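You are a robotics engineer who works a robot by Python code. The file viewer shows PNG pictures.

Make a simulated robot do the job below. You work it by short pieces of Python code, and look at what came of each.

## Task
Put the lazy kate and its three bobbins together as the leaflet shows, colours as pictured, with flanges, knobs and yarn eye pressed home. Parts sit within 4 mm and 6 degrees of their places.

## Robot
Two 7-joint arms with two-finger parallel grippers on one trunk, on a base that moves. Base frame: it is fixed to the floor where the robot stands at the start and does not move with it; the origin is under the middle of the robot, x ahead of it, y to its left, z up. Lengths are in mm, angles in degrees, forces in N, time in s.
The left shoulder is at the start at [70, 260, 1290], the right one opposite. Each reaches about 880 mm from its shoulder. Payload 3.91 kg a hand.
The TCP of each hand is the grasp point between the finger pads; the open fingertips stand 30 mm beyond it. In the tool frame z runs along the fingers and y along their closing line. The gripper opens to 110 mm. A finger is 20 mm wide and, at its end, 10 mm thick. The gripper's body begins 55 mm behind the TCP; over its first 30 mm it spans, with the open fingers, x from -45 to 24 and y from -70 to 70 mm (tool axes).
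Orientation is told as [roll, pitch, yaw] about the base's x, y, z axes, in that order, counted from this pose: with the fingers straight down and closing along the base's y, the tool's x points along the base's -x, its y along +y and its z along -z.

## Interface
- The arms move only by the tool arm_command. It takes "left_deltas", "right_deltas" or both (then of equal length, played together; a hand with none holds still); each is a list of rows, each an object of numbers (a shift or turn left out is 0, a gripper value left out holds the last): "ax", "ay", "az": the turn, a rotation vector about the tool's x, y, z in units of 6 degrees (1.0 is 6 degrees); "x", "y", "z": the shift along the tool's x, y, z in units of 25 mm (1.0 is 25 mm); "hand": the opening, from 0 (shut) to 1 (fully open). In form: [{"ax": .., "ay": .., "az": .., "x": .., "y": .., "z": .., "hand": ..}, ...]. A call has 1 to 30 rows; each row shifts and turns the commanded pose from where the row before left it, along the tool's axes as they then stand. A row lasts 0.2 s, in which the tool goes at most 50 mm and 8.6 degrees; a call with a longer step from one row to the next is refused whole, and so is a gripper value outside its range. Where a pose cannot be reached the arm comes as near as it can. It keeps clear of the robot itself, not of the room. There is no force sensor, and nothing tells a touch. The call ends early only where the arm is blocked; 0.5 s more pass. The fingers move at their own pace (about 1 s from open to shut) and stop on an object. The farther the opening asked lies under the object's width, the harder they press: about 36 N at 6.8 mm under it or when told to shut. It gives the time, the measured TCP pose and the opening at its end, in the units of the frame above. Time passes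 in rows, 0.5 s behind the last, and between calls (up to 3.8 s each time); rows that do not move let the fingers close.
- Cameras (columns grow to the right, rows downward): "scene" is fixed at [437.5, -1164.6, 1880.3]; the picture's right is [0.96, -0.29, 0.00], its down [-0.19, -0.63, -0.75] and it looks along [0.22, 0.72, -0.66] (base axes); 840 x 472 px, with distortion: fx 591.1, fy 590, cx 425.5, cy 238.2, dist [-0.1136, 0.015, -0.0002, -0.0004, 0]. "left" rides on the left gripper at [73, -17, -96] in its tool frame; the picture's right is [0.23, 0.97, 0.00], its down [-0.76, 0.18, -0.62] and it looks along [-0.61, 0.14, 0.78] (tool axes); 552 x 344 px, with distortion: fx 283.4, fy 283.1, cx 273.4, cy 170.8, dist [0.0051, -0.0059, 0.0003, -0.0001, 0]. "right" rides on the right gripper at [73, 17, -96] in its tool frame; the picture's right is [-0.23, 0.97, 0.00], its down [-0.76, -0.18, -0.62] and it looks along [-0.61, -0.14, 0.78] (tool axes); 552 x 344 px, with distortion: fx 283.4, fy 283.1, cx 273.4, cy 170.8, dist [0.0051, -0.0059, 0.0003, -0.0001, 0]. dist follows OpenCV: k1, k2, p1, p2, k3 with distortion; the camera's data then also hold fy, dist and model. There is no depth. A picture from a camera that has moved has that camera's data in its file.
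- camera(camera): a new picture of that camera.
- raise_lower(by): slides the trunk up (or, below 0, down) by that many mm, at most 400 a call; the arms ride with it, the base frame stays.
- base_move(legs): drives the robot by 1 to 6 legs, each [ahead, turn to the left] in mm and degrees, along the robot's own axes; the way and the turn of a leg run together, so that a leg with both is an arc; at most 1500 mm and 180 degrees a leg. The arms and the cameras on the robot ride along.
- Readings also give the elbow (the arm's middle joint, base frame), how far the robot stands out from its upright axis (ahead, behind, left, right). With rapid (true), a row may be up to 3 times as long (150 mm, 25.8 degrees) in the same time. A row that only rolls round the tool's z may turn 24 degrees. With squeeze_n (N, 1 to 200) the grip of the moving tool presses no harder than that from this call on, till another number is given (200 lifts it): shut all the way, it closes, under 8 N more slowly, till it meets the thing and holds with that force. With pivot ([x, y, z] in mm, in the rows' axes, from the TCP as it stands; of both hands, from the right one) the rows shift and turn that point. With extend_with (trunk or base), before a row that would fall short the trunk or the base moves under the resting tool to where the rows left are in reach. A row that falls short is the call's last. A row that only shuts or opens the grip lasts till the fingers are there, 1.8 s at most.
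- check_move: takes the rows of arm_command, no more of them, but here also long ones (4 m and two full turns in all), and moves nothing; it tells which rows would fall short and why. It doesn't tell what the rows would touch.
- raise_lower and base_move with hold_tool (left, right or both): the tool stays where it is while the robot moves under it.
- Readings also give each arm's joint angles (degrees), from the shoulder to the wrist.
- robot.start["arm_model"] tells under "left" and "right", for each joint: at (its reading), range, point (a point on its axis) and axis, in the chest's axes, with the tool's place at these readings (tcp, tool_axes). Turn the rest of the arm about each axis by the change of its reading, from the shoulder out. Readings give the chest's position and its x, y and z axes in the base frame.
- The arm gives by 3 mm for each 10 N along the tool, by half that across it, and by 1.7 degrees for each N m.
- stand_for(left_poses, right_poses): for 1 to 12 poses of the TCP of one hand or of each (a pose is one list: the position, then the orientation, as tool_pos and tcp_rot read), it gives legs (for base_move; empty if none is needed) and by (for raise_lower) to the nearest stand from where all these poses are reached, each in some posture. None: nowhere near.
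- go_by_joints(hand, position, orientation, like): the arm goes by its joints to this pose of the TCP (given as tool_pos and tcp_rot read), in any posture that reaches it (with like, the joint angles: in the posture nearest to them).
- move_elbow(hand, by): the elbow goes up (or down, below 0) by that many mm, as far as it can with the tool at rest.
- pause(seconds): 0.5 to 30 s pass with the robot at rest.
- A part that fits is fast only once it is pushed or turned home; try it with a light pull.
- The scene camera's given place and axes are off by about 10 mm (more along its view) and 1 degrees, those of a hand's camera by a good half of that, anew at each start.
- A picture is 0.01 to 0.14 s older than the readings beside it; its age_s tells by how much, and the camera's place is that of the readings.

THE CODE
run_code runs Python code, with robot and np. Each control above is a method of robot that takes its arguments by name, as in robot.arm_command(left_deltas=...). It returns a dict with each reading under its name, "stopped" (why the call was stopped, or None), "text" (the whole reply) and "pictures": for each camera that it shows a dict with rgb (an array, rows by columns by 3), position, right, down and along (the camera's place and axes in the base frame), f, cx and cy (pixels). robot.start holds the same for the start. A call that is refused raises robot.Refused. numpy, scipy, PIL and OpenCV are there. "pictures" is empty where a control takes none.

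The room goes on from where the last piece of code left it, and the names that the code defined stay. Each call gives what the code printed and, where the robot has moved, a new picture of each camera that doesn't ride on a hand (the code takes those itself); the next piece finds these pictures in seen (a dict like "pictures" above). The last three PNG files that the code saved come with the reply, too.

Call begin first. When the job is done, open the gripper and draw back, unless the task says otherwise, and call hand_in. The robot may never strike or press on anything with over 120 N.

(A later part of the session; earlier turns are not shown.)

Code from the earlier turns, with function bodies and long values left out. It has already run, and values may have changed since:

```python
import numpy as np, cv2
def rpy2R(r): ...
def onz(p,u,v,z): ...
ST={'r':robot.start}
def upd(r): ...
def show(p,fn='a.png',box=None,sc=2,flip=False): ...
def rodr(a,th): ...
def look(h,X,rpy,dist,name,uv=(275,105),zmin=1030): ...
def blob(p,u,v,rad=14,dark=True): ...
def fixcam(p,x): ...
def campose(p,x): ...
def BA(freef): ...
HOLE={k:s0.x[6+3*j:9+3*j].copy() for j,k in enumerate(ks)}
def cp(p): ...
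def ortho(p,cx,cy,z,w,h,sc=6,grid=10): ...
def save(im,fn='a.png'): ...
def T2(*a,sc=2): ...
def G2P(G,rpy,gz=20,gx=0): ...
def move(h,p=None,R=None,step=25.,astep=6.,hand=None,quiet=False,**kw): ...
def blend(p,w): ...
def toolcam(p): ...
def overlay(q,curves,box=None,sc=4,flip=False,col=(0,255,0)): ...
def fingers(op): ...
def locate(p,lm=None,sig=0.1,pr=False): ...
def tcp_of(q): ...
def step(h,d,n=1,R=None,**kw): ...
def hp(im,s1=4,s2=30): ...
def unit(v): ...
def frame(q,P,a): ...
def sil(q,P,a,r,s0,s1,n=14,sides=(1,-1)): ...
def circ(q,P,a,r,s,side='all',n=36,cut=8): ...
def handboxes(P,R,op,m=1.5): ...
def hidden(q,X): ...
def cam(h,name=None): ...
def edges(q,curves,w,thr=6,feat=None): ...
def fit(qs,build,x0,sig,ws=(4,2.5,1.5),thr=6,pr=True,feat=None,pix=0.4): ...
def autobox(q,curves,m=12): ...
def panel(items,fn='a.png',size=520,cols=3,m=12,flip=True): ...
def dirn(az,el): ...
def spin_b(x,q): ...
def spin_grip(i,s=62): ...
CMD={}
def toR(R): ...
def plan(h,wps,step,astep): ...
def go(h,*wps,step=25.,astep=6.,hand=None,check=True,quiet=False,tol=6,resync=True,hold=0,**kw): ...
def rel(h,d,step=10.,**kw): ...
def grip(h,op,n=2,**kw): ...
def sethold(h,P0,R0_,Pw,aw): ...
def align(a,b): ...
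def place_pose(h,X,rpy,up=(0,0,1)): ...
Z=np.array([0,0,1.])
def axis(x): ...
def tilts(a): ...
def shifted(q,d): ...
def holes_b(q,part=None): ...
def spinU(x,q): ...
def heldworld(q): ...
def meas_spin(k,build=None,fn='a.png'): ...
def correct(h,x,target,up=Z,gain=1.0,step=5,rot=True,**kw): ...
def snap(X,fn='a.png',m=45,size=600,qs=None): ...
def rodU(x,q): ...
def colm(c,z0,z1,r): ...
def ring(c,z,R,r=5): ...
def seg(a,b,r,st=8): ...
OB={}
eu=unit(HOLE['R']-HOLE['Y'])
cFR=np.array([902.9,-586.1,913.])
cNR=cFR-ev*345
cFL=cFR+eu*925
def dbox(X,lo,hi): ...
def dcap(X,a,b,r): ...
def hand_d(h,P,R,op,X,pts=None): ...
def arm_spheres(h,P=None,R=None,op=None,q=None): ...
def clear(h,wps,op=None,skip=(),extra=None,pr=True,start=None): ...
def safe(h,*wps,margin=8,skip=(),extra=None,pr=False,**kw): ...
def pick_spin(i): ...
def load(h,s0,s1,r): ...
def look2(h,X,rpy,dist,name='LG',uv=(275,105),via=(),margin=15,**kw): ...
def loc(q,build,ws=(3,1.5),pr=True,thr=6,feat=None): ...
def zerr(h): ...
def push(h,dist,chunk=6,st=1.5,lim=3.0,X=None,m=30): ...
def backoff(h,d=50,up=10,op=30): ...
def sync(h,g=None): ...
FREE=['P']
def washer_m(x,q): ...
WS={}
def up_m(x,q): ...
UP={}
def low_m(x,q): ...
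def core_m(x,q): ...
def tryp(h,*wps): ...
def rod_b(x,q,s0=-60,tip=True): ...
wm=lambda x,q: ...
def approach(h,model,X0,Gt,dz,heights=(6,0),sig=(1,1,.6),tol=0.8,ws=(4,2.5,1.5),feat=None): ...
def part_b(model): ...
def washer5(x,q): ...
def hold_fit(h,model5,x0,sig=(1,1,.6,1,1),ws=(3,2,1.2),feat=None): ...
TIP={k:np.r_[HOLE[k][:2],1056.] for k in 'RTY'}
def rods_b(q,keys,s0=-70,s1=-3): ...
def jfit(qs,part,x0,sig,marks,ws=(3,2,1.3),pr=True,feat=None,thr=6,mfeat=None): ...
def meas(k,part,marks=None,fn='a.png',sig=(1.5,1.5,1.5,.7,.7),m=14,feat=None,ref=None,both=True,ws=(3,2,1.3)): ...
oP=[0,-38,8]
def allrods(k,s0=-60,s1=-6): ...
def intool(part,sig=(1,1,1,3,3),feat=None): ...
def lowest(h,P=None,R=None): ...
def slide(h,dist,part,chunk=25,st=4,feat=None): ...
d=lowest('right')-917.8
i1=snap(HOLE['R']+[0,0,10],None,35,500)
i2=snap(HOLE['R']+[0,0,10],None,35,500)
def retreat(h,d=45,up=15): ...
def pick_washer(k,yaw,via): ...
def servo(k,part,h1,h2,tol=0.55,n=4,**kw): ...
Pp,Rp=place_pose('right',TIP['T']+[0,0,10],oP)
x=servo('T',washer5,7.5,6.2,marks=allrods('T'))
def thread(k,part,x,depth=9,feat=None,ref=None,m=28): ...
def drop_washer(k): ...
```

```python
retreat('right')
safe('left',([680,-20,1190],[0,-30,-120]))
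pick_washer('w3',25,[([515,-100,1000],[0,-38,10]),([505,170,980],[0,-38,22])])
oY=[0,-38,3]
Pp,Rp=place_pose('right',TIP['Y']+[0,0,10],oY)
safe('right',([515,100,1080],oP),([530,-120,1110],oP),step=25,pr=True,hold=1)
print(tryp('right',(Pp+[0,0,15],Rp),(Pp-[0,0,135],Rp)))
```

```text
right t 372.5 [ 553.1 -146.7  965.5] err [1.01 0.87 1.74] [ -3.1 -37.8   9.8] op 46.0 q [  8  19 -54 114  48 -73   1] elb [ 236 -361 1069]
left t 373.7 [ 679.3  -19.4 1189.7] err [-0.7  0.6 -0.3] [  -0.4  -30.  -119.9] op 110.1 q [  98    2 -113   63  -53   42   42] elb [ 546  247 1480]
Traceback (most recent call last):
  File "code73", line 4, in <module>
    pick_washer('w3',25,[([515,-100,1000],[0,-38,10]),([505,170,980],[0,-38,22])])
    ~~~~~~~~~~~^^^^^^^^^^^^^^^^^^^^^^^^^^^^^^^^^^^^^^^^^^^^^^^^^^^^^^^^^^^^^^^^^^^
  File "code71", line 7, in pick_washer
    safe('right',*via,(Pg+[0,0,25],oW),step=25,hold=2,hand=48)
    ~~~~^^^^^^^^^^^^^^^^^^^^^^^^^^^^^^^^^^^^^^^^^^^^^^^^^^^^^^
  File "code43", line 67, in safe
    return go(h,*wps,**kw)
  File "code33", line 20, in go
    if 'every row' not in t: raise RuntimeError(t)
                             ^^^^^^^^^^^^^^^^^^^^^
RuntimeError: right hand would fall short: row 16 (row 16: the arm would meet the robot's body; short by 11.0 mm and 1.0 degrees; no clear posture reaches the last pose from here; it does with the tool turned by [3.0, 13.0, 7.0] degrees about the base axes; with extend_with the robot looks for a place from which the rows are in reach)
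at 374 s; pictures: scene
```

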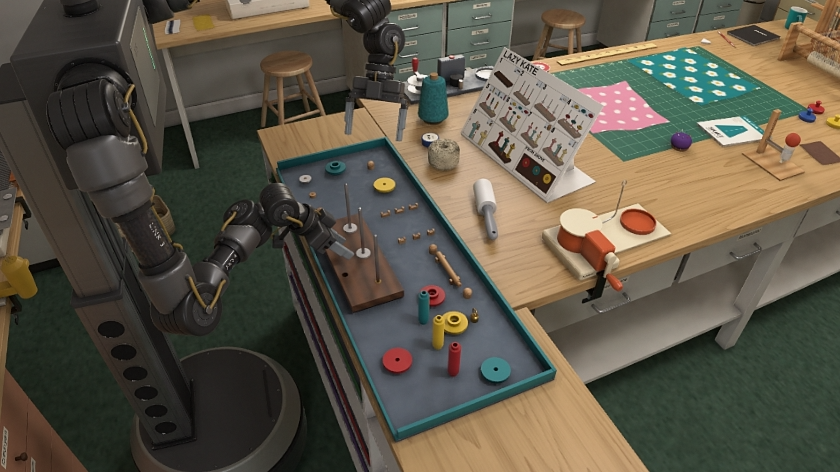

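```python
for yw in (35,45,55,65):
    oW=[0,-38,yw];Pg=G2P(WS['w3'][:3]-[0,0,2],oW,24,4)
    w=[([515,-100,1000],[0,-38,10]),([505,150,980],oW),(Pg+[0,0,25],oW),(Pg-[0,0,3],oW)]
    print(yw,tryp('right',*w)[:100]);clear('right',w[2:],48,skip=['w3'],start=(np.array([505,150,980.]),rpy2R(oW)))
```

```text
35 every row is in reach
  clr finger:30(rim) body:68(rim) cam:81(rim) wrist:96(rim) arm:135(rim)
  clr finger:22(rim) body:40(rim) cam:62(rim) wrist:69(rim) arm:109(rim)
45 every row is in reach
  clr finger:31(rim) body:68(rim) cam:75(rim) wrist:95(rim) arm:133(rim)
  clr finger:19(rim) body:40(rim) cam:54(rim) wrist:67(rim) arm:105(rim)
55 every row is in reach
  clr finger:33(rim) body:68(rim) cam:67(rim) wrist:95(rim) arm:125(other)
  clr finger:17(rim) body:40(rim) cam:44(rim) wrist:67(rim) arm:103(rim)
65 every row is in reach
  clr finger:31(rim) body:68(rim) cam:59(rim) wrist:95(rim) arm:105(other)
  clr finger:15(rim) body:40(rim) cam:34(rim) wrist:67(rim) arm:101(rim)
at 374 s; pictures: scene
```

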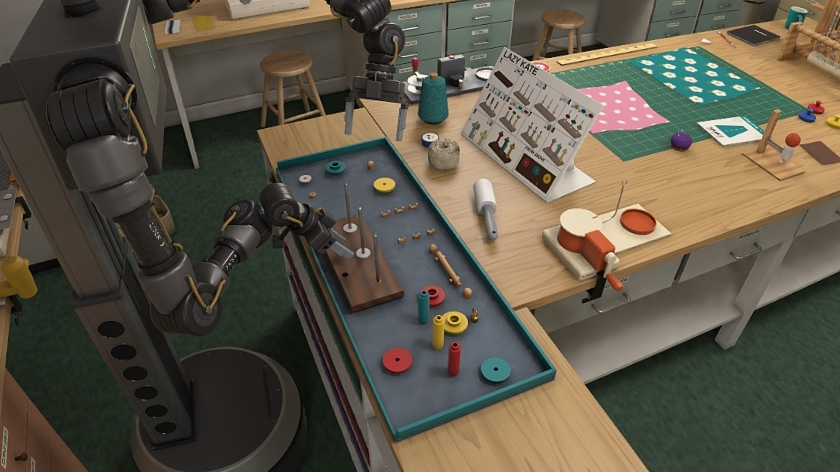

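```python
pick_washer('w3',45,[([515,-100,1000],[0,-38,10]),([505,150,980],[0,-38,45])])
safe('right',([515,100,1080],[0,-38,20]),([535,-120,1105],oP),step=25,pr=True,hold=1)
for yw in (0,5,10,20):
    Pp,Rp=place_pose('right',TIP['Y']+[0,0,10],[0,-38,yw]);print(yw,tryp('right',(Pp+[0,0,15],Rp),(Pp-[0,0,137],Rp))[:100])
```

```text
right t 379.1 [513.5 222.6 945.5] err [-1.36  0.23  2.26] [ -0.3 -38.2  45.3] op 48.3 q [ 31 -10 -78  75  -9 -60  49] elb [ 360 -162 1120]
  clr finger:20(rim) body:43(rim) cam:56(rim) wrist:70(rim) arm:108(rim)
 part-nominal [-0.14 -2.09  0.52] to go [  0.93  -1.68 -26.25]
 part-nominal [-0.69 -0.91  0.94] to go [-0.17  0.46 -4.01]
 part-nominal [-0.25 -1.06  1.13] to go [-0.79 -0.85 -0.7 ]
 part-nominal [-0.18 -1.43 -0.05] to go [0.41 0.63 0.55]
 part-nominal [-0.04 -2.14  0.44] to go [-0.04 -0.3  -0.15]
right opening 32.5 None
fit [523.19 228.62 899.46  -0.62   0.45] sd [0.49 0.36 0.24 0.23 0.23] n [71] mad 0.10
held [ 2.79 -0.03 22.05] [-0.62  0.01 -0.79]
right t 385.9 [515.1 219.3 958.2] err [-0.14 -1.62 -0.62] [ -0.1 -38.2  45.2] op 32.5 q [ 31 -10 -77  78 -11 -62  49] elb [ 362 -166 1116]
slip [-0.15 -0.12  0.08  0.16 -0.12]
  clr finger:54(rim) body:78(other) cam:96(rim) wrist:119(rim) arm:137(other)
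  clr finger:42(rodR) body:69(other) cam:190(rodR) wrist:117(other) arm:146(other)
right t 389.7 [ 535.6 -118.6 1106.5] err [0.6 1.4 1.5] [  0.2 -38.1   8.1] op 32.5 q [  20   23  -53  135    9 -102   41] elb [ 314 -382 1099]
0 every row is in reach
5 right hand would fall short: row 8, 9, 10, 11 (row 8: the arm would meet the robot's body; short by 
10 right hand would fall short: row 8, 9, 10, 11 (row 8: the arm would meet the robot's body; short by 
20 right hand would fall short: row 8, 9, 10, 11 (row 8: the arm would meet the robot's body; short by
at 390 s; pictures: scene
```

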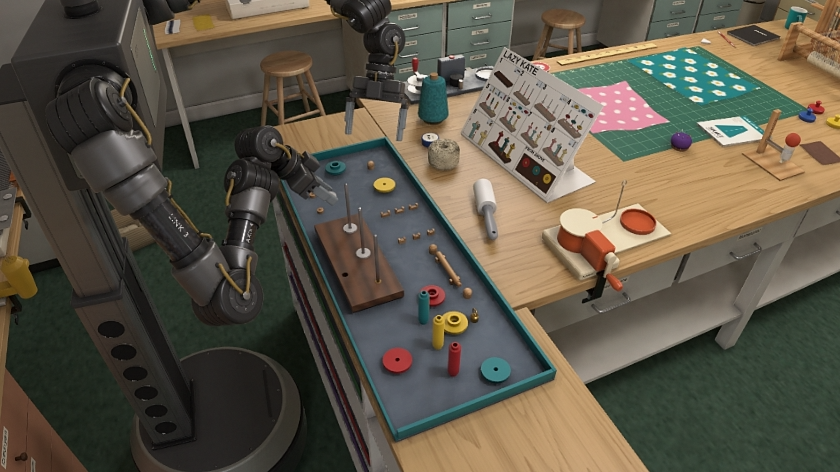

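```python
oY=[0,-38,-6]
Pp,Rp=place_pose('right',TIP['Y']+[0,0,10],oY);print(tryp('right',(Pp+[0,0,15],Rp),(Pp-[0,0,137],Rp))[:100])
safe('right',([550,-200,1110],oY),(Pp+[0,0,15],Rp),step=25,pr=True,hold=1)
look2('left',TIP['Y']+[0,0,-8],[0,-35,-120],270,pr=True)
go('right',(Pp,Rp),step=5,hold=2)
x=servo('Y',washer5,7.5,6.2,marks=allrods('Y'))
print(tryp('right',(CMD['right'][0]-[0,0,135],None)))
```

```text
every row is in reach
  clr finger:49(rodT) body:97(other) cam:183(rodT) wrist:158(other) arm:189(other)
  clr finger:19(rodY) body:87(rodT) cam:139(rodY) wrist:125(rodY) arm:165(rodY)
right t 391.7 [ 610.7 -245.2 1101.4] err [ 0.86 -2.66  1.32] [  1.1 -38.1  -6.5] op 32.5 q [ 15  23 -32 126  28 -97  16] elb [ 288 -395 1095]
  clr finger:51(other) body:67(other) cam:157(rodR) wrist:113(other) arm:152(other)
left t 393.2 [ 669.6 -137.  1146. ] err [-0.15 -1.62 -0.87] [  -0.3  -34.7 -120. ] op 110.1 q [  91  -15 -116   41  -48   48   44] elb [ 528  132 1421]
right t 394.9 [ 609.5 -242.8 1084.2] err [-0.34 -0.26 -0.88] [  1.1 -38.1  -6.6] op 32.5 q [ 14  24 -34 125  31 -94  15] elb [ 281 -396 1093]
jfit sd [0.3  0.11 0.48 0.2  0.25] cams [-0.02 -1.02 -0.37 -1.4   0.55  0.32] n [(69, 57), (11, 22)]
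pred [-1.16 -0.01  8.97 -0.08 -0.19] meas [-2.98 -0.78  9.33  0.56 -0.21]
   in tool [ 3.76  0.16 20.37] held [ 2.79 -0.03 22.05]
jfit sd [0.25 0.1  0.47 0.2  0.25] cams [ 0.35 -0.55 -0.31 -0.04 -0.25  0.38] n [(67, 56), (11, 27)]
pred [ 2.71  0.81  8.33 -0.18 -0.14] meas [ 3.13  0.09  7.95  0.04 -0.07]
   in tool [ 2.75 -0.13 22.16] held [ 2.79 -0.03 22.05]
jfit sd [0.26 0.1  0.47 0.19 0.24] cams [ 1.16 -0.09 -0.38 -0.05 -0.3   0.45] n [(70, 59), (13, 28)]
pred [-0.23  0.4   6.82 -0.14 -0.18] meas [ 1.15  0.2   6.36 -0.04 -0.16]
   in tool [ 2.67 -0.1  22.25] held [ 2.79 -0.03 22.05]
jfit sd [0.26 0.1  0.48 0.19 0.24] cams [ 0.13 -0.33 -0.57 -0.08 -0.41  0.68] n [(70, 59), (11, 30)]
pred [-0.41 -0.13  8.1  -0.07 -0.19] meas [-0.09 -0.6   7.41  0.09 -0.18]
   in tool [ 2.67 -0.11 22.26] held [ 2.79 -0.03 22.05]
jfit sd [0.25 0.1  0.47 0.19 0.24] cams [ 0.16 -0.23  0.    0.02 -0.09  0.01] n [(70, 59), (13, 26)]
pred [ 0.22  0.72  5.14 -0.19 -0.14] meas [ 0.57  0.38  5.07 -0.09 -0.08]
   in tool [ 2.67 -0.1  22.23] held [ 2.79 -0.03 22.05]
every row is in reach
at 398 s; pictures: scene, a.png
```

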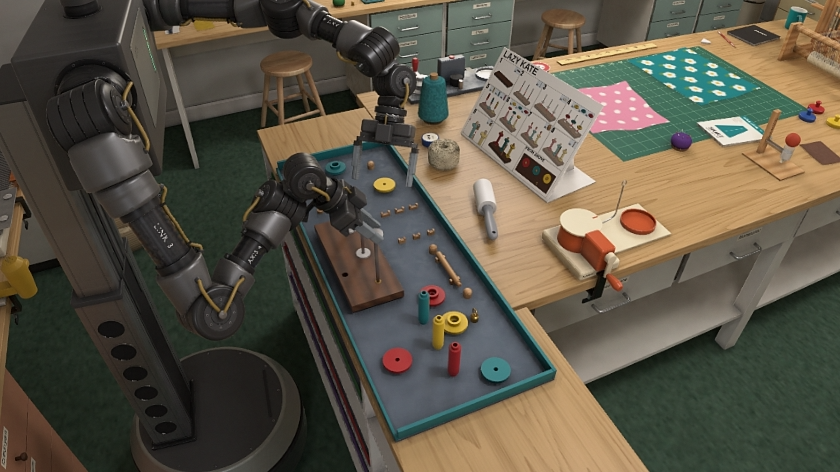

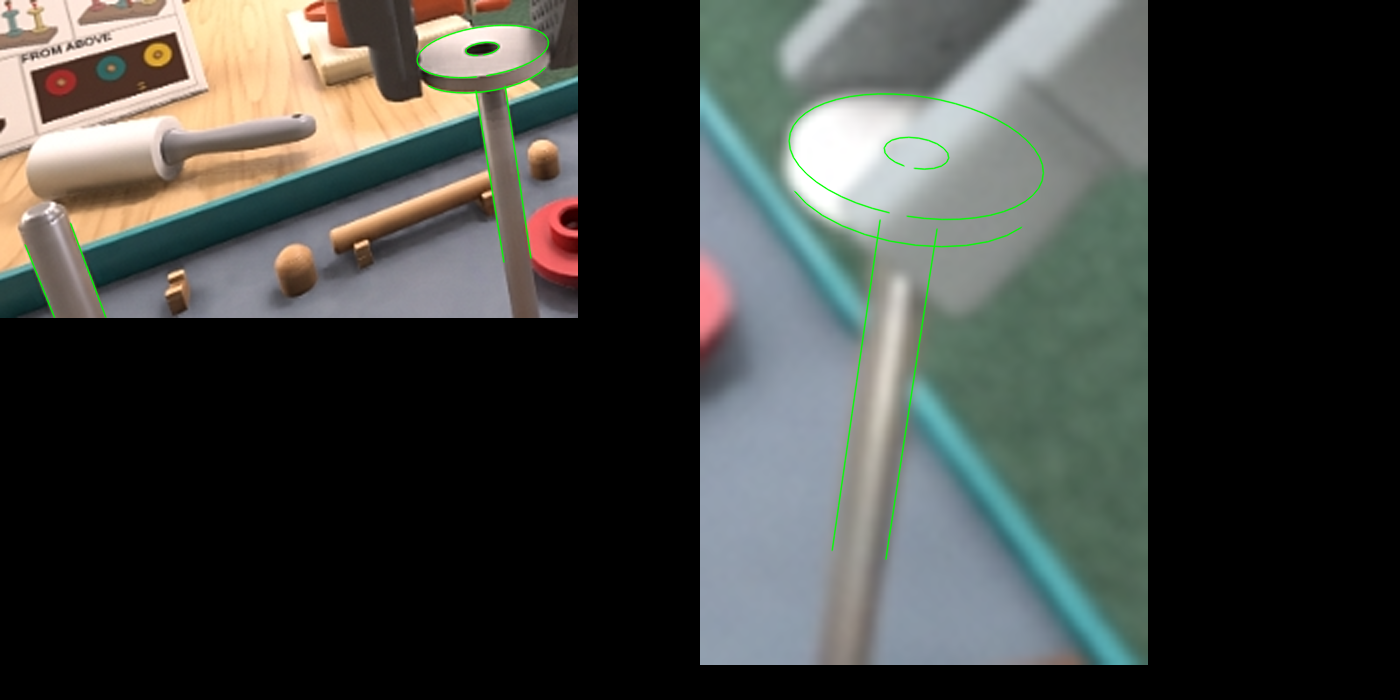

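```python
thread('Y',washer5,x);drop_washer('Y')
```

```text
slip [ 0.11 -0.06 -0.03  0.05 -0.08] at [-1.29 -0.1   3.76] lag -0.3
slip [ 0.19 -0.09 -0.07  0.02 -0.05] at [-0.4  -0.78  2.33] lag 0.5
slip [ 0.13 -0.07 -0.03  0.01 -0.05] at [0.16 0.57 0.18] lag 0.3
slip [ 0.1  -0.04 -0.03  0.06 -0.08] at [-0.44  1.18 -2.3 ] lag -0.0
124.96604859828562 every row is in reach
  clr finger:3(kate) body:6(rodY) cam:63(rim) wrist:39(rodY) arm:72(rodY)
 slip [-0.14  0.07  0.05  0.06 -0.27] at [ 620.95 -242.34 1028.71   -0.05   -0.39] lag 1.3
 slip [-0.17  0.06  0.05  0.22 -0.14] at [ 620.18 -242.   1003.2     0.03   -0.24] lag -0.1
 slip [-0.    0.1   0.02  0.05 -0.23] at [ 620.37 -241.55  978.5    -0.09   -0.38] lag -0.2
 slip [-0.18  0.11  0.1   0.   -0.42] at [ 620.48 -240.8   953.46   -0.02   -0.6 ] lag -0.6
 slip [ 0.04  0.05  0.01 -0.05 -0.28] at [ 621.44 -241.98  928.72   -0.2    -0.16] lag 0.6
right opening 45.6 None
at 411 s; pictures: scene, b.png, a.png
```

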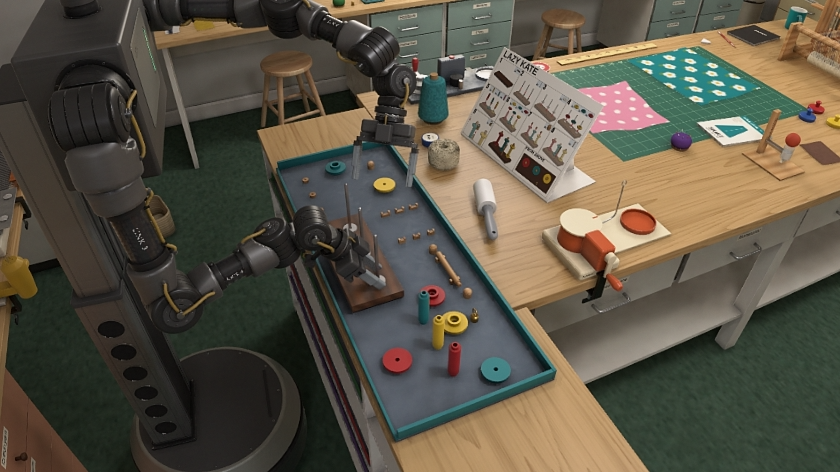

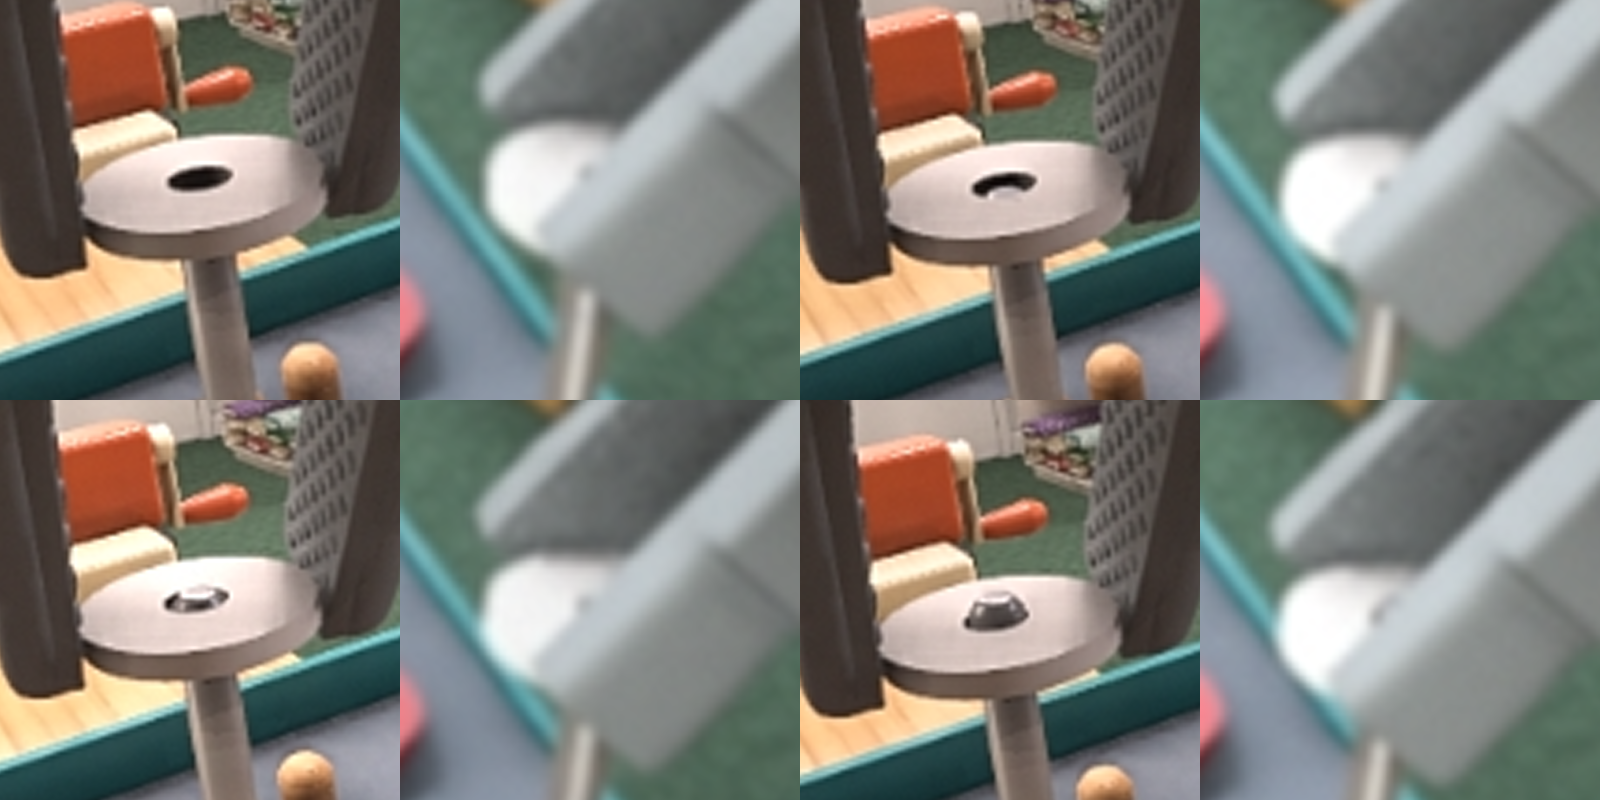

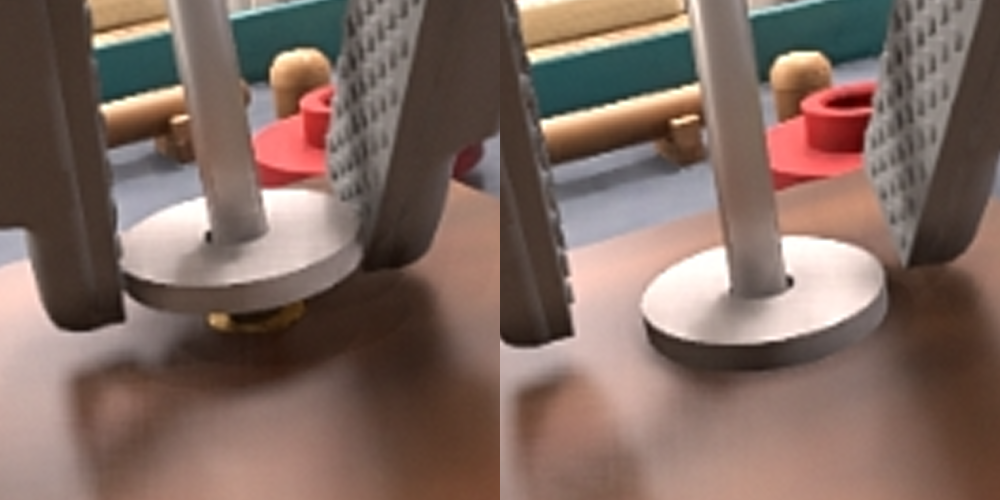

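```python
retreat('right')
safe('right',([520,-170,1010],[0,-36,0]),hold=2);cam('right','K1')
safe('right',([505,-110,1010],[0,-36,5]),hold=2);cam('right','K2')
safe('right',([505,-20,1000],[0,-36,0]),hold=2);cam('right','K3')
cam('left','K4')
HOLE0={k:v.copy() for k,v in HOLE.items()}
def kate_pts(x):
    A=rodr([0,0,1],np.radians(x[2]));c=HOLE0['T'];return {k:A@(v-c)+c+[x[0],x[1],0] for k,v in HOLE0.items()}
def kate_m(x,q,s0=12,s1=130):
    H=kate_pts(x);C=[]
    for k in 'RTY':
        if (H[k]-q['position'])@q['along']>40: C+=sil(q,H[k],Z,3.9,s0,s1,20)
    if 'P' in FREE: C+=circ(q,H['P'],Z,7.27,0,'all',24)
    return C
KX=np.zeros(3)
def set_kate(x):
    global KX
    KX=np.array(x);H=kate_pts(x)
    for k in H: HOLE[k]=H[k]
    for k in 'RTY': TIP[k]=np.r_[H[k][:2],1056.]
def fit_kate(ns,s0=12,s1=130):
    qs=[cp(n) for n in ns]
    x,Q=jfit(qs,lambda x,q:kate_m(x,q,s0,s1),KX,[3,3,1.5],lambda q:[np.array([[0,0,0.],[0,1,0]])+q['position']+q['along']*100+q['down']*200],ws=(5,3,1.5));print('kate',x);set_kate(x);return Q
Q=fit_kate(['K1','K2','K3']);save(np.vstack([overlay(q,kate_m(KX,q),(0,0,552,230),2,True) for q in Q]))
for yw in (50,60,70,80):
    o=[0,-38,yw];Pg=G2P([616.3,256,899],o,23,2)
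    w=[([520,100,990],o),(Pg+[0,0,30],o),(Pg-[0,0,3],o)]
    print(yw,tryp('right',*w)[:120]);clear('right',w,74,skip=['lowT'])
```

```text
right t 412.1 [ 563.  -237.4  963.1] err [-1.58 -0.26  0.61] [  0.7 -38.3  -6.5] op 45.6 q [ -3  16 -30 115  35 -70   5] elb [ 177 -350 1061]
right t 414.1 [ 520.6 -169.6 1009.5] err [ 0.6  0.4 -0.5] [  0.  -35.9  -0.2] op 45.6 q [  52   32 -119  126   67  -90   48] elb [ 427 -440 1214]
right t 415.3 [ 506.2 -108.5 1009.7] err [ 1.2  1.5 -0.3] [ -0.2 -35.9   5.1] op 45.6 q [  55   24 -123  124   59  -94   56] elb [ 454 -387 1214]
right t 416.8 [ 507.8  -20.8 1001. ] err [ 2.8 -0.8  1. ] [ -0.2 -35.8   0.2] op 45.6 q [  52    9 -118  112   58 -102   60] elb [ 460 -292 1190]
jfit sd [0.37 0.38 0.07] cams [ 0.16 -0.22 -0.76  0.3  -0.27 -0.79 -0.44  0.51 -0.89] n [(74, 0), (82, 0), (95, 0)]
kate [-0.37 -0.66 -0.19]
50 right hand would fall short: row 15, 16 (row 15: the arm would meet the robot's body; short by 17.0 mm and 0.0 degrees; 
  clr finger:50(rodR) body:53(rodR) cam:116(rim) wrist:102(rodR) arm:120(rodR)
  clr finger:16(rim) body:76(rim) cam:69(rim) wrist:102(rodR) arm:110(rodR)
  clr finger:7(rim) body:52(rim) cam:39(rim) wrist:93(rim) arm:101(rodR)
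60 right hand would fall short: row 17 (row 17: the arm would meet the robot's body; short by 16.0 mm and 0.0 degrees; the 
  clr finger:48(rodR) body:50(rodR) cam:110(rim) wrist:88(rodR) arm:103(rodR)
  clr finger:19(rim) body:66(rodR) cam:75(rim) wrist:87(rodR) arm:84(rodR)
  clr finger:11(rim) body:63(rim) cam:49(rim) wrist:101(rim) arm:76(rodR)
70 right hand would fall short: row 19 (row 19: the arm would meet the robot's body; short by 17.0 mm and 0.0 degrees; the 
  clr finger:47(rodR) body:47(rodR) cam:105(rim) wrist:74(rodR) arm:79(rodR)
  clr finger:23(rim) body:55(rodR) cam:82(rim) wrist:73(rodR) arm:54(rodR)
  clr finger:17(rim) body:66(upY) cam:64(rim) wrist:110(rim) arm:48(rodR)
80 right hand would fall short: row 19, 20 (row 19: the arm would meet the robot's body; short by 17.0 mm and 0.0 degrees; 
  clr finger:47(rodR) body:44(rodR) cam:97(rodR) wrist:61(rodR) arm:37(other)
  clr finger:29(rim) body:54(rodR) cam:83(kate) wrist:60(rodR) arm:23(rodR)
  clr finger:24(rim) body:61(upY) cam:83(rim) wrist:107(upY) arm:5(rodR)
at 417 s; pictures: scene, a.png
```

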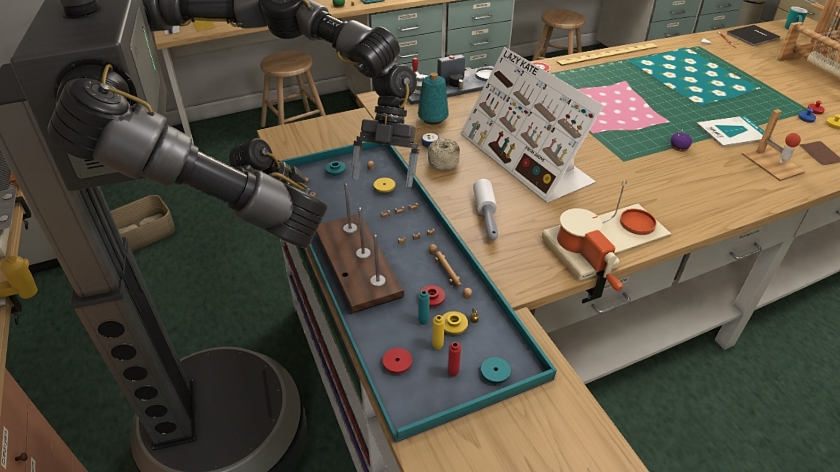

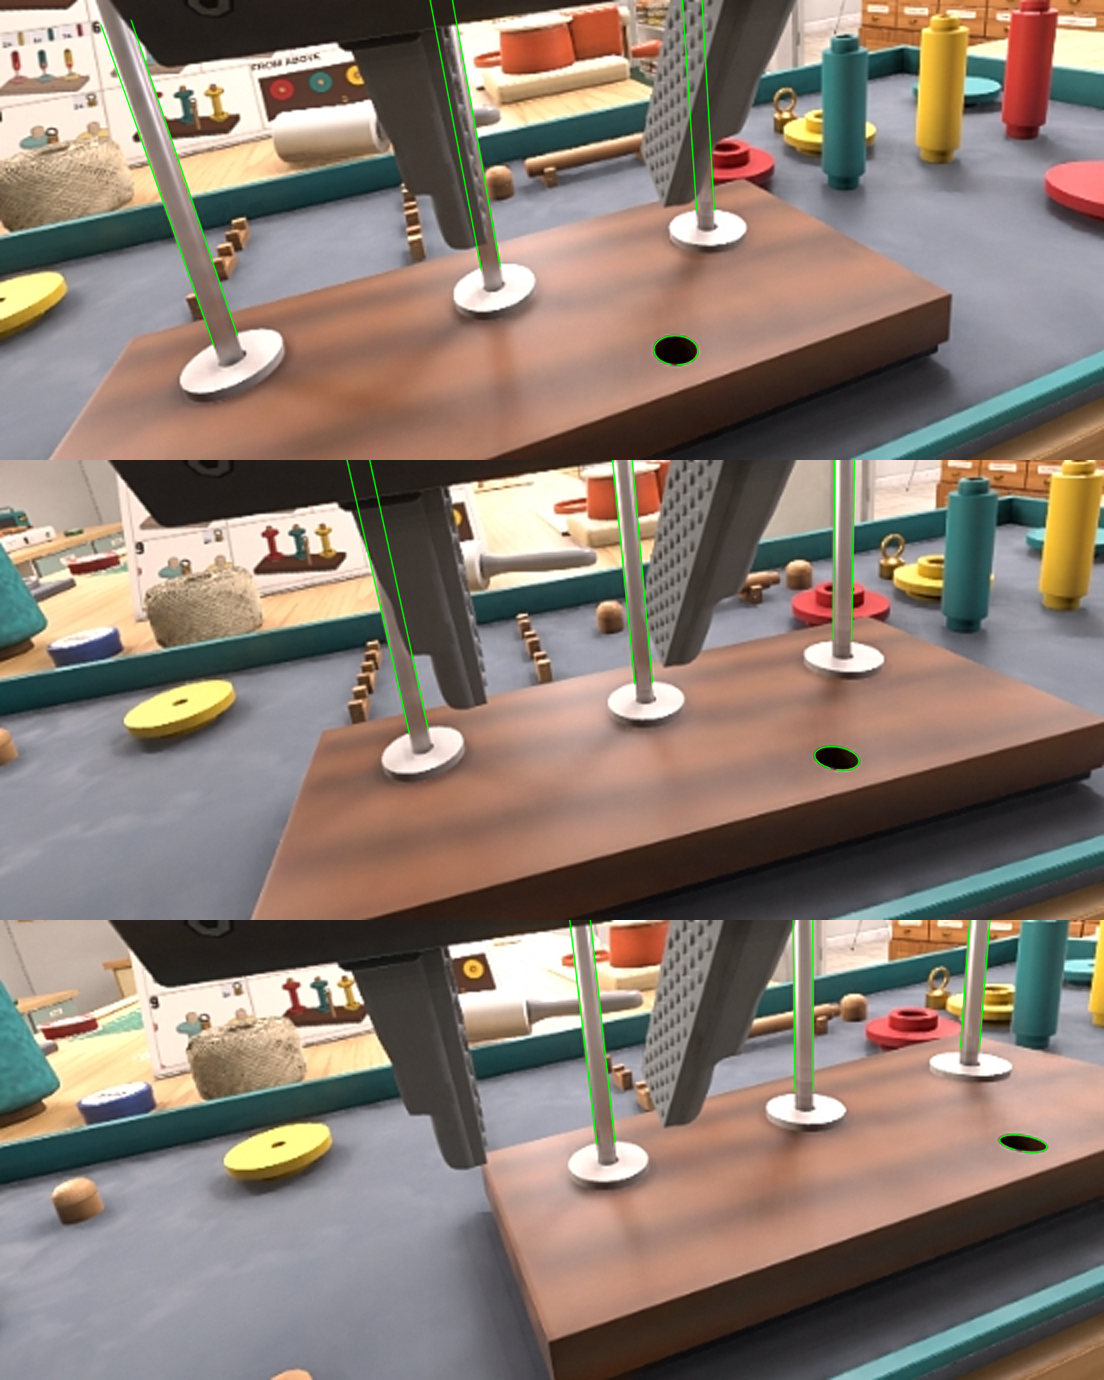

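```python
safe('left',([600,60,1240],[0,-20,-110]),step=30)
r=upd(robot.base_move(legs=[[0,15]]));print(r['robot x, y, heading'],r['right_tool_pos'],r['left_tool_pos'],r['stopped']);sync('right',1);sync('left',1)
for yw in (25,35,45,55):
    o=[0,-38,yw];Pg=G2P([616.3,256,899],o,23,2)
    w=[([540,160,990],o),(Pg+[0,0,30],o),(Pg-[0,0,3],o)]
    print(yw,tryp('right',*w)[:120]);clear('right',w,72,skip=['lowT'])
print(T2(('W2',588,822-460),('W3',384,1311-920)),cFL)
save(ortho('W2',620,290,915,120,200,4))
```

```text
left t 419.0 [ 600.2   62.1 1237.6] err [ 0.2  2.1 -2.4] [   0.1  -20.1 -109.8] op 110.1 q [ 105   20 -102  101  -62   22   66] elb [ 526  365 1518]
[101.4, -2.4, 15.2] [498.3, 86.0, 1001.5] [566.6, 188.3, 1237.9] None
25 every row is in reach
  clr finger:72(rim) body:96(other) cam:114(rim) wrist:61(other) arm:56(other)
  clr finger:9(rim) body:60(rim) cam:62(rim) wrist:41(other) arm:36(other)
  clr finger:2(rim) body:27(rim) cam:30(rim) wrist:69(other) arm:64(other)
35 every row is in reach
  clr finger:71(rim) body:98(other) cam:112(rim) wrist:68(other) arm:62(other)
  clr finger:11(rim) body:64(rim) cam:63(rim) wrist:44(other) arm:39(other)
  clr finger:3(rim) body:35(rim) cam:32(rim) wrist:68(other) arm:63(other)
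45 every row is in reach
  clr finger:71(rim) body:98(rodR) cam:108(rim) wrist:74(other) arm:69(other)
  clr finger:15(rim) body:71(rim) cam:66(rim) wrist:49(other) arm:44(other)
  clr finger:6(rim) body:46(rim) cam:36(rim) wrist:71(other) arm:66(other)
55 every row is in reach
  clr finger:70(rim) body:98(rodR) cam:105(rim) wrist:79(other) arm:75(other)
  clr finger:18(rim) body:81(rim) cam:72(rim) wrist:56(other) arm:51(other)
  clr finger:10(rim) body:58(rim) cam:43(rim) wrist:77(other) arm:72(other)
(array([780.87, 338.21, 919.4 ]), [2.51, 2.51]) [795.46 332.64 913.  ]
at 420 s; pictures: scene, a.png
```

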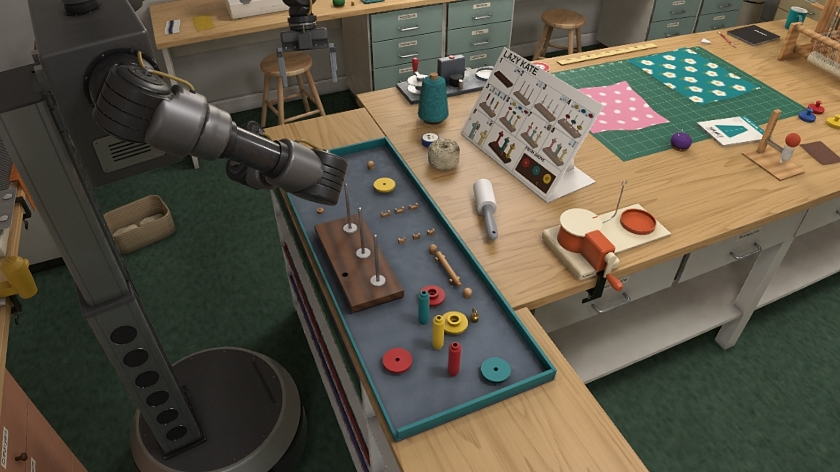

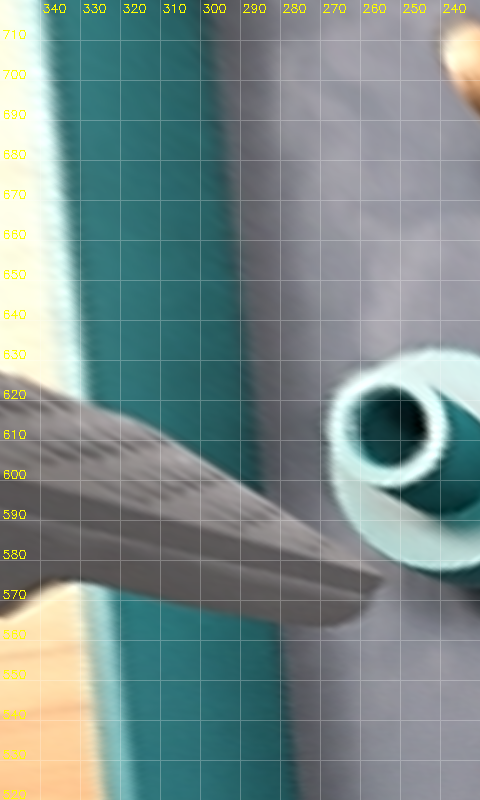

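```python
cFL=cFR+eu*942;cNL=cNR+eu*942
OB['rim']=seg(cFR,cFL,5)+seg(cFR,cNR,5)+seg(cFL,cNL,5)+seg(cNR-[0,0,14],cNL-[0,0,14],5)
safe('left',([560,420,1270],[0,-20,-90]),step=35)
def low5(x,q):
    P=np.array(x[:3]);a=axis(x)
    return circ(q,P,a,30,0,'near',48,-35)+circ(q,P,a,30,-7,'near',48,20)+circ(q,P,a,15,9.5,'all',28)+circ(q,P,a,9.3,9.5,'all',24)
lm=lambda x,q:low5([*x[:3],0,0],q)
def pick_disc(k,X0,model5,o,via,Gt=(2,0,23),dz=-3.5,op=72,lift=40):
    Pg=G2P(np.array(X0)+[0,0,dz],o,Gt[2],Gt[0])
    safe('right',*via,(Pg+[0,0,28],o),step=25,hold=2,hand=op,skip=[k])
    c=clear('right',[(Pg,o)],skip=[k]);assert c>4
    m3=lambda x,q:model5([*x[:3],0,0],q)
    X,q0=approach('right',m3,X0,Gt,dz,heights=(7,0),tol=1.0)
    grip('right',0);x,q=hold_fit('right',model5,[*X,0,0])
    rel('right',[0,0,10],step=2.5,quiet=True);rel('right',[0,0,lift-10],step=10,hold=1);OB.pop(k,None)
    q2=cp(cam('right'));e,x2=intool(model5);print('slip',e)
    panel([(q0,m3(X,q0)),(q2,model5(x2,q2))],size=700,m=20)
pick_disc('lowT',[616.3,255.5,902.7],low5,[0,-38,45],[([540,160,990],[0,-38,45])])
```

```text
left t 422.8 [ 560.1  419.  1269.4] err [ 0.1 -1.  -0.6] [ -0.3 -20.1 -89.8] op 110.1 q [ 112   41 -111   89  -72   34   36] elb [ 319  561 1536]
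right t 426.8 [608.  246.3 946.7] err [ 0.6  -0.3   0.14] [ -0.2 -37.9  44.9] op 71.9 q [ 25  -8 -49  72   1 -59  21] elb [ 381 -113 1100]
  clr finger:24(rim) body:62(rim) cam:39(rim) wrist:93(rim) arm:105(rim)
 part-nominal [-2.3   1.23  0.24] to go [ -2.02   1.95 -27.68]
 part-nominal [ 0.23 -1.12 -0.25] to go [ 1.84 -3.84 -6.61]
 part-nominal [-0.09  1.22 -0.32] to go [-0.39  3.2  -0.45]
 part-nominal [ 0.2  -1.06  0.33] to go [ 0.52 -1.93  0.84]
 part-nominal [1.13 1.52 0.14] to go [ 1.28  2.33 -0.83]
right opening 0.1 None
fit [617.86 256.81 903.05   0.77   1.33] sd [0.67 0.7  0.51 1.06 0.58] n [13] mad 0.37
held [-0.05 -0.43 18.58] [-0.64  0.01 -0.77]
right t 434.9 [609.7 246.1 958.5] err [ 1.07 -2.21 -0.33] [ -0.2 -38.   45. ] op 0.1 q [ 25  -9 -48  74   1 -61  21] elb [ 380 -109 1101]
slip [ 0.08 -0.5  -0.49  1.35  1.66]
at 435 s; pictures: scene, a.png
```

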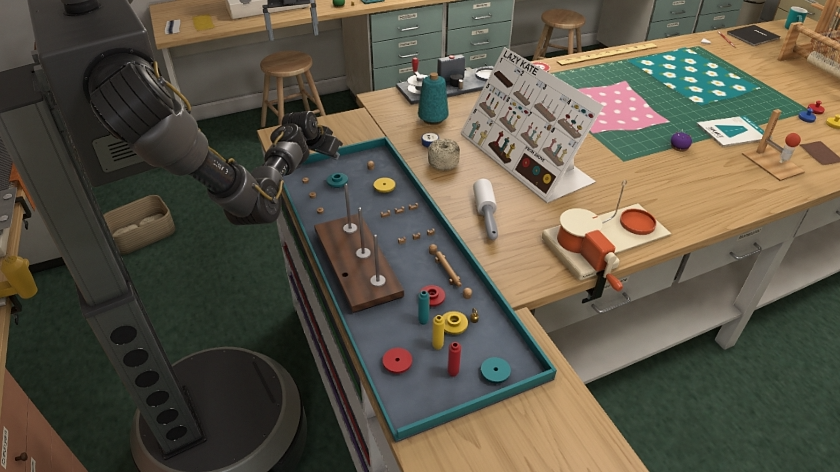

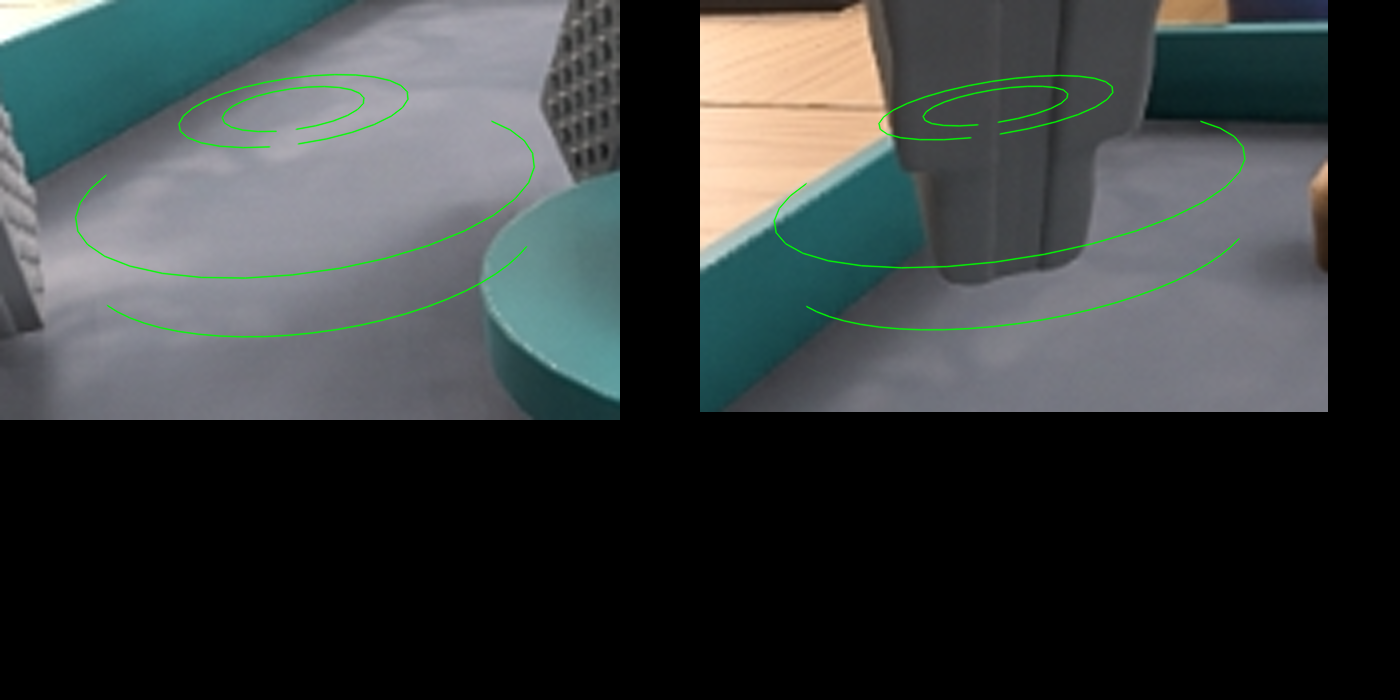

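```python
show(seen['scene'],'b.png',box=(280,135,420,225),sc=8)
rel('right',[0,0,50],step=12)
go('right',([560,150,1000],[0,-30,45]),step=20,hand=72,hold=2)
q=cp(cam('right','F1'));save(overlay(q,lm([616.3,255.5,902.7],q),(0,0,552,230),2,True))
```

```text
right t 436.4 [ 609.9  248.2 1007.8] err [ 1.27 -0.11 -1.03] [ -0.2 -38.   45. ] op 0.1 q [ 26  -9 -46  81   0 -69  20] elb [ 386 -106 1107]
right t 438.4 [560.4 149.2 999.9] err [ 0.4 -0.8 -0.1] [  0.2 -30.1  44.8] op 72.0 q [ 13  -4 -38 101  -6 -84  16] elb [ 326 -162 1071]
at 438 s; pictures: scene, b.png, a.png
```

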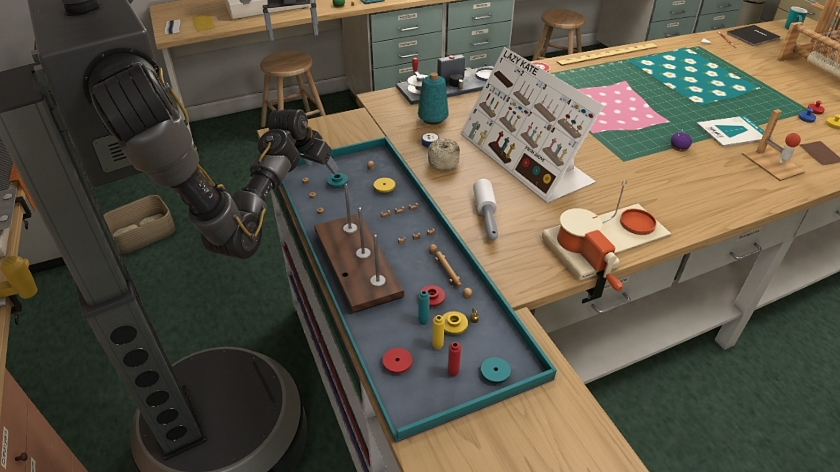

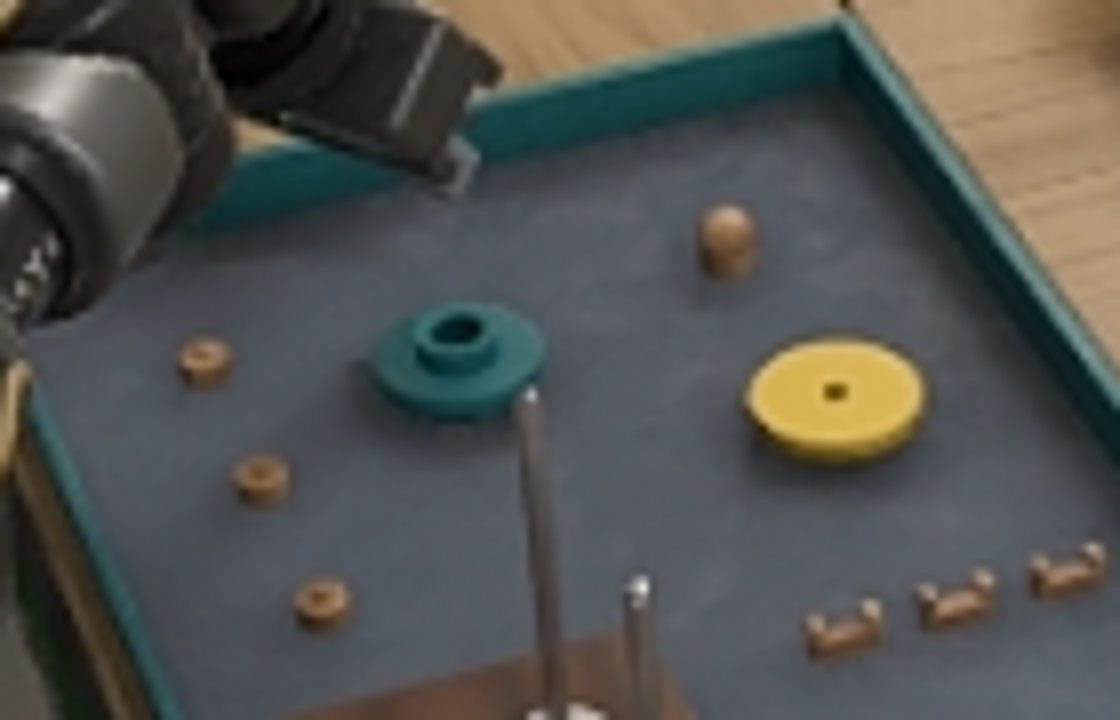

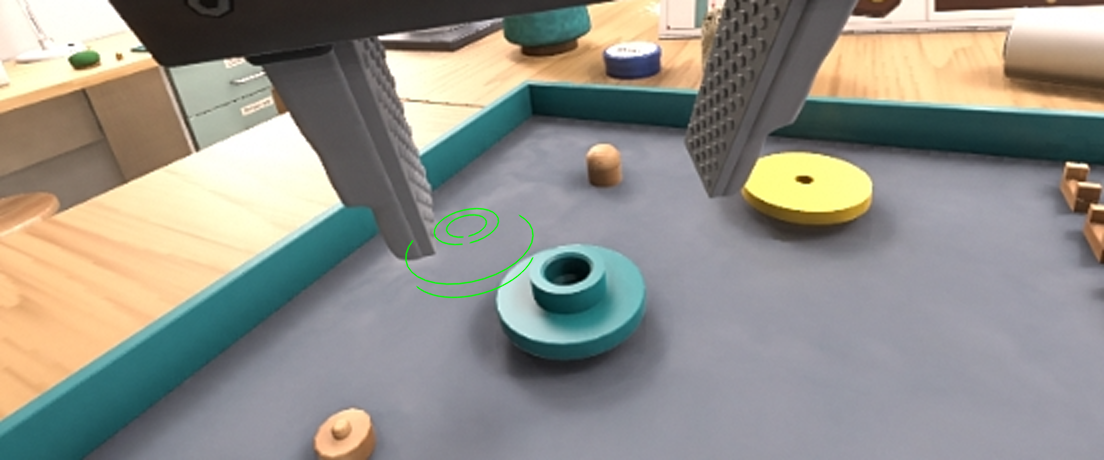

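```python
def up5(x,q):
    P=np.array(x[:3]);a=axis(x)
    return circ(q,P,a,30,0,'all',72)+circ(q,P,a,30,-7,'near',48,20)+circ(q,P,a,4.3,0,'all',20)
um=lambda x,q:up5([*x[:3],0,0],q)
x=fit([q],um,UP['upY'][:3],[3,3,.3],ws=(6,3,1.5));print('upY',x-UP['upY'][:3])
Xh=onz(q,551.5-568/2+.25,229.5-266/2+.25,912.3);print(Xh)
x2=fit([q],lm,[*Xh[:2],902.7],[3,3,.3],ws=(5,3,1.5))
print(onz(q,551.5-342/2+.25,229.5-427/2+.25,899))
save(overlay(q,um(UP['upY'],q)+lm(x2,q)+circ(q,np.array([523.1,230.6,895]),Z,9,0)+circ(q,np.array([719.3,242,886.5]),Z,10,0),(0,0,552,230),3,True))
```

```text
fit [731.39 132.24 903.12] sd [0.92 0.14 0.55] n [94] mad 0.13
upY [-0.37 -0.42  0.56]
[611.27 195.71 912.3 ]
fit [610.31 195.35 901.47] sd [0.5  0.4  0.62] n [88] mad 0.34
[522.65 227.91 899.  ]
at 438 s; pictures: a.png
```

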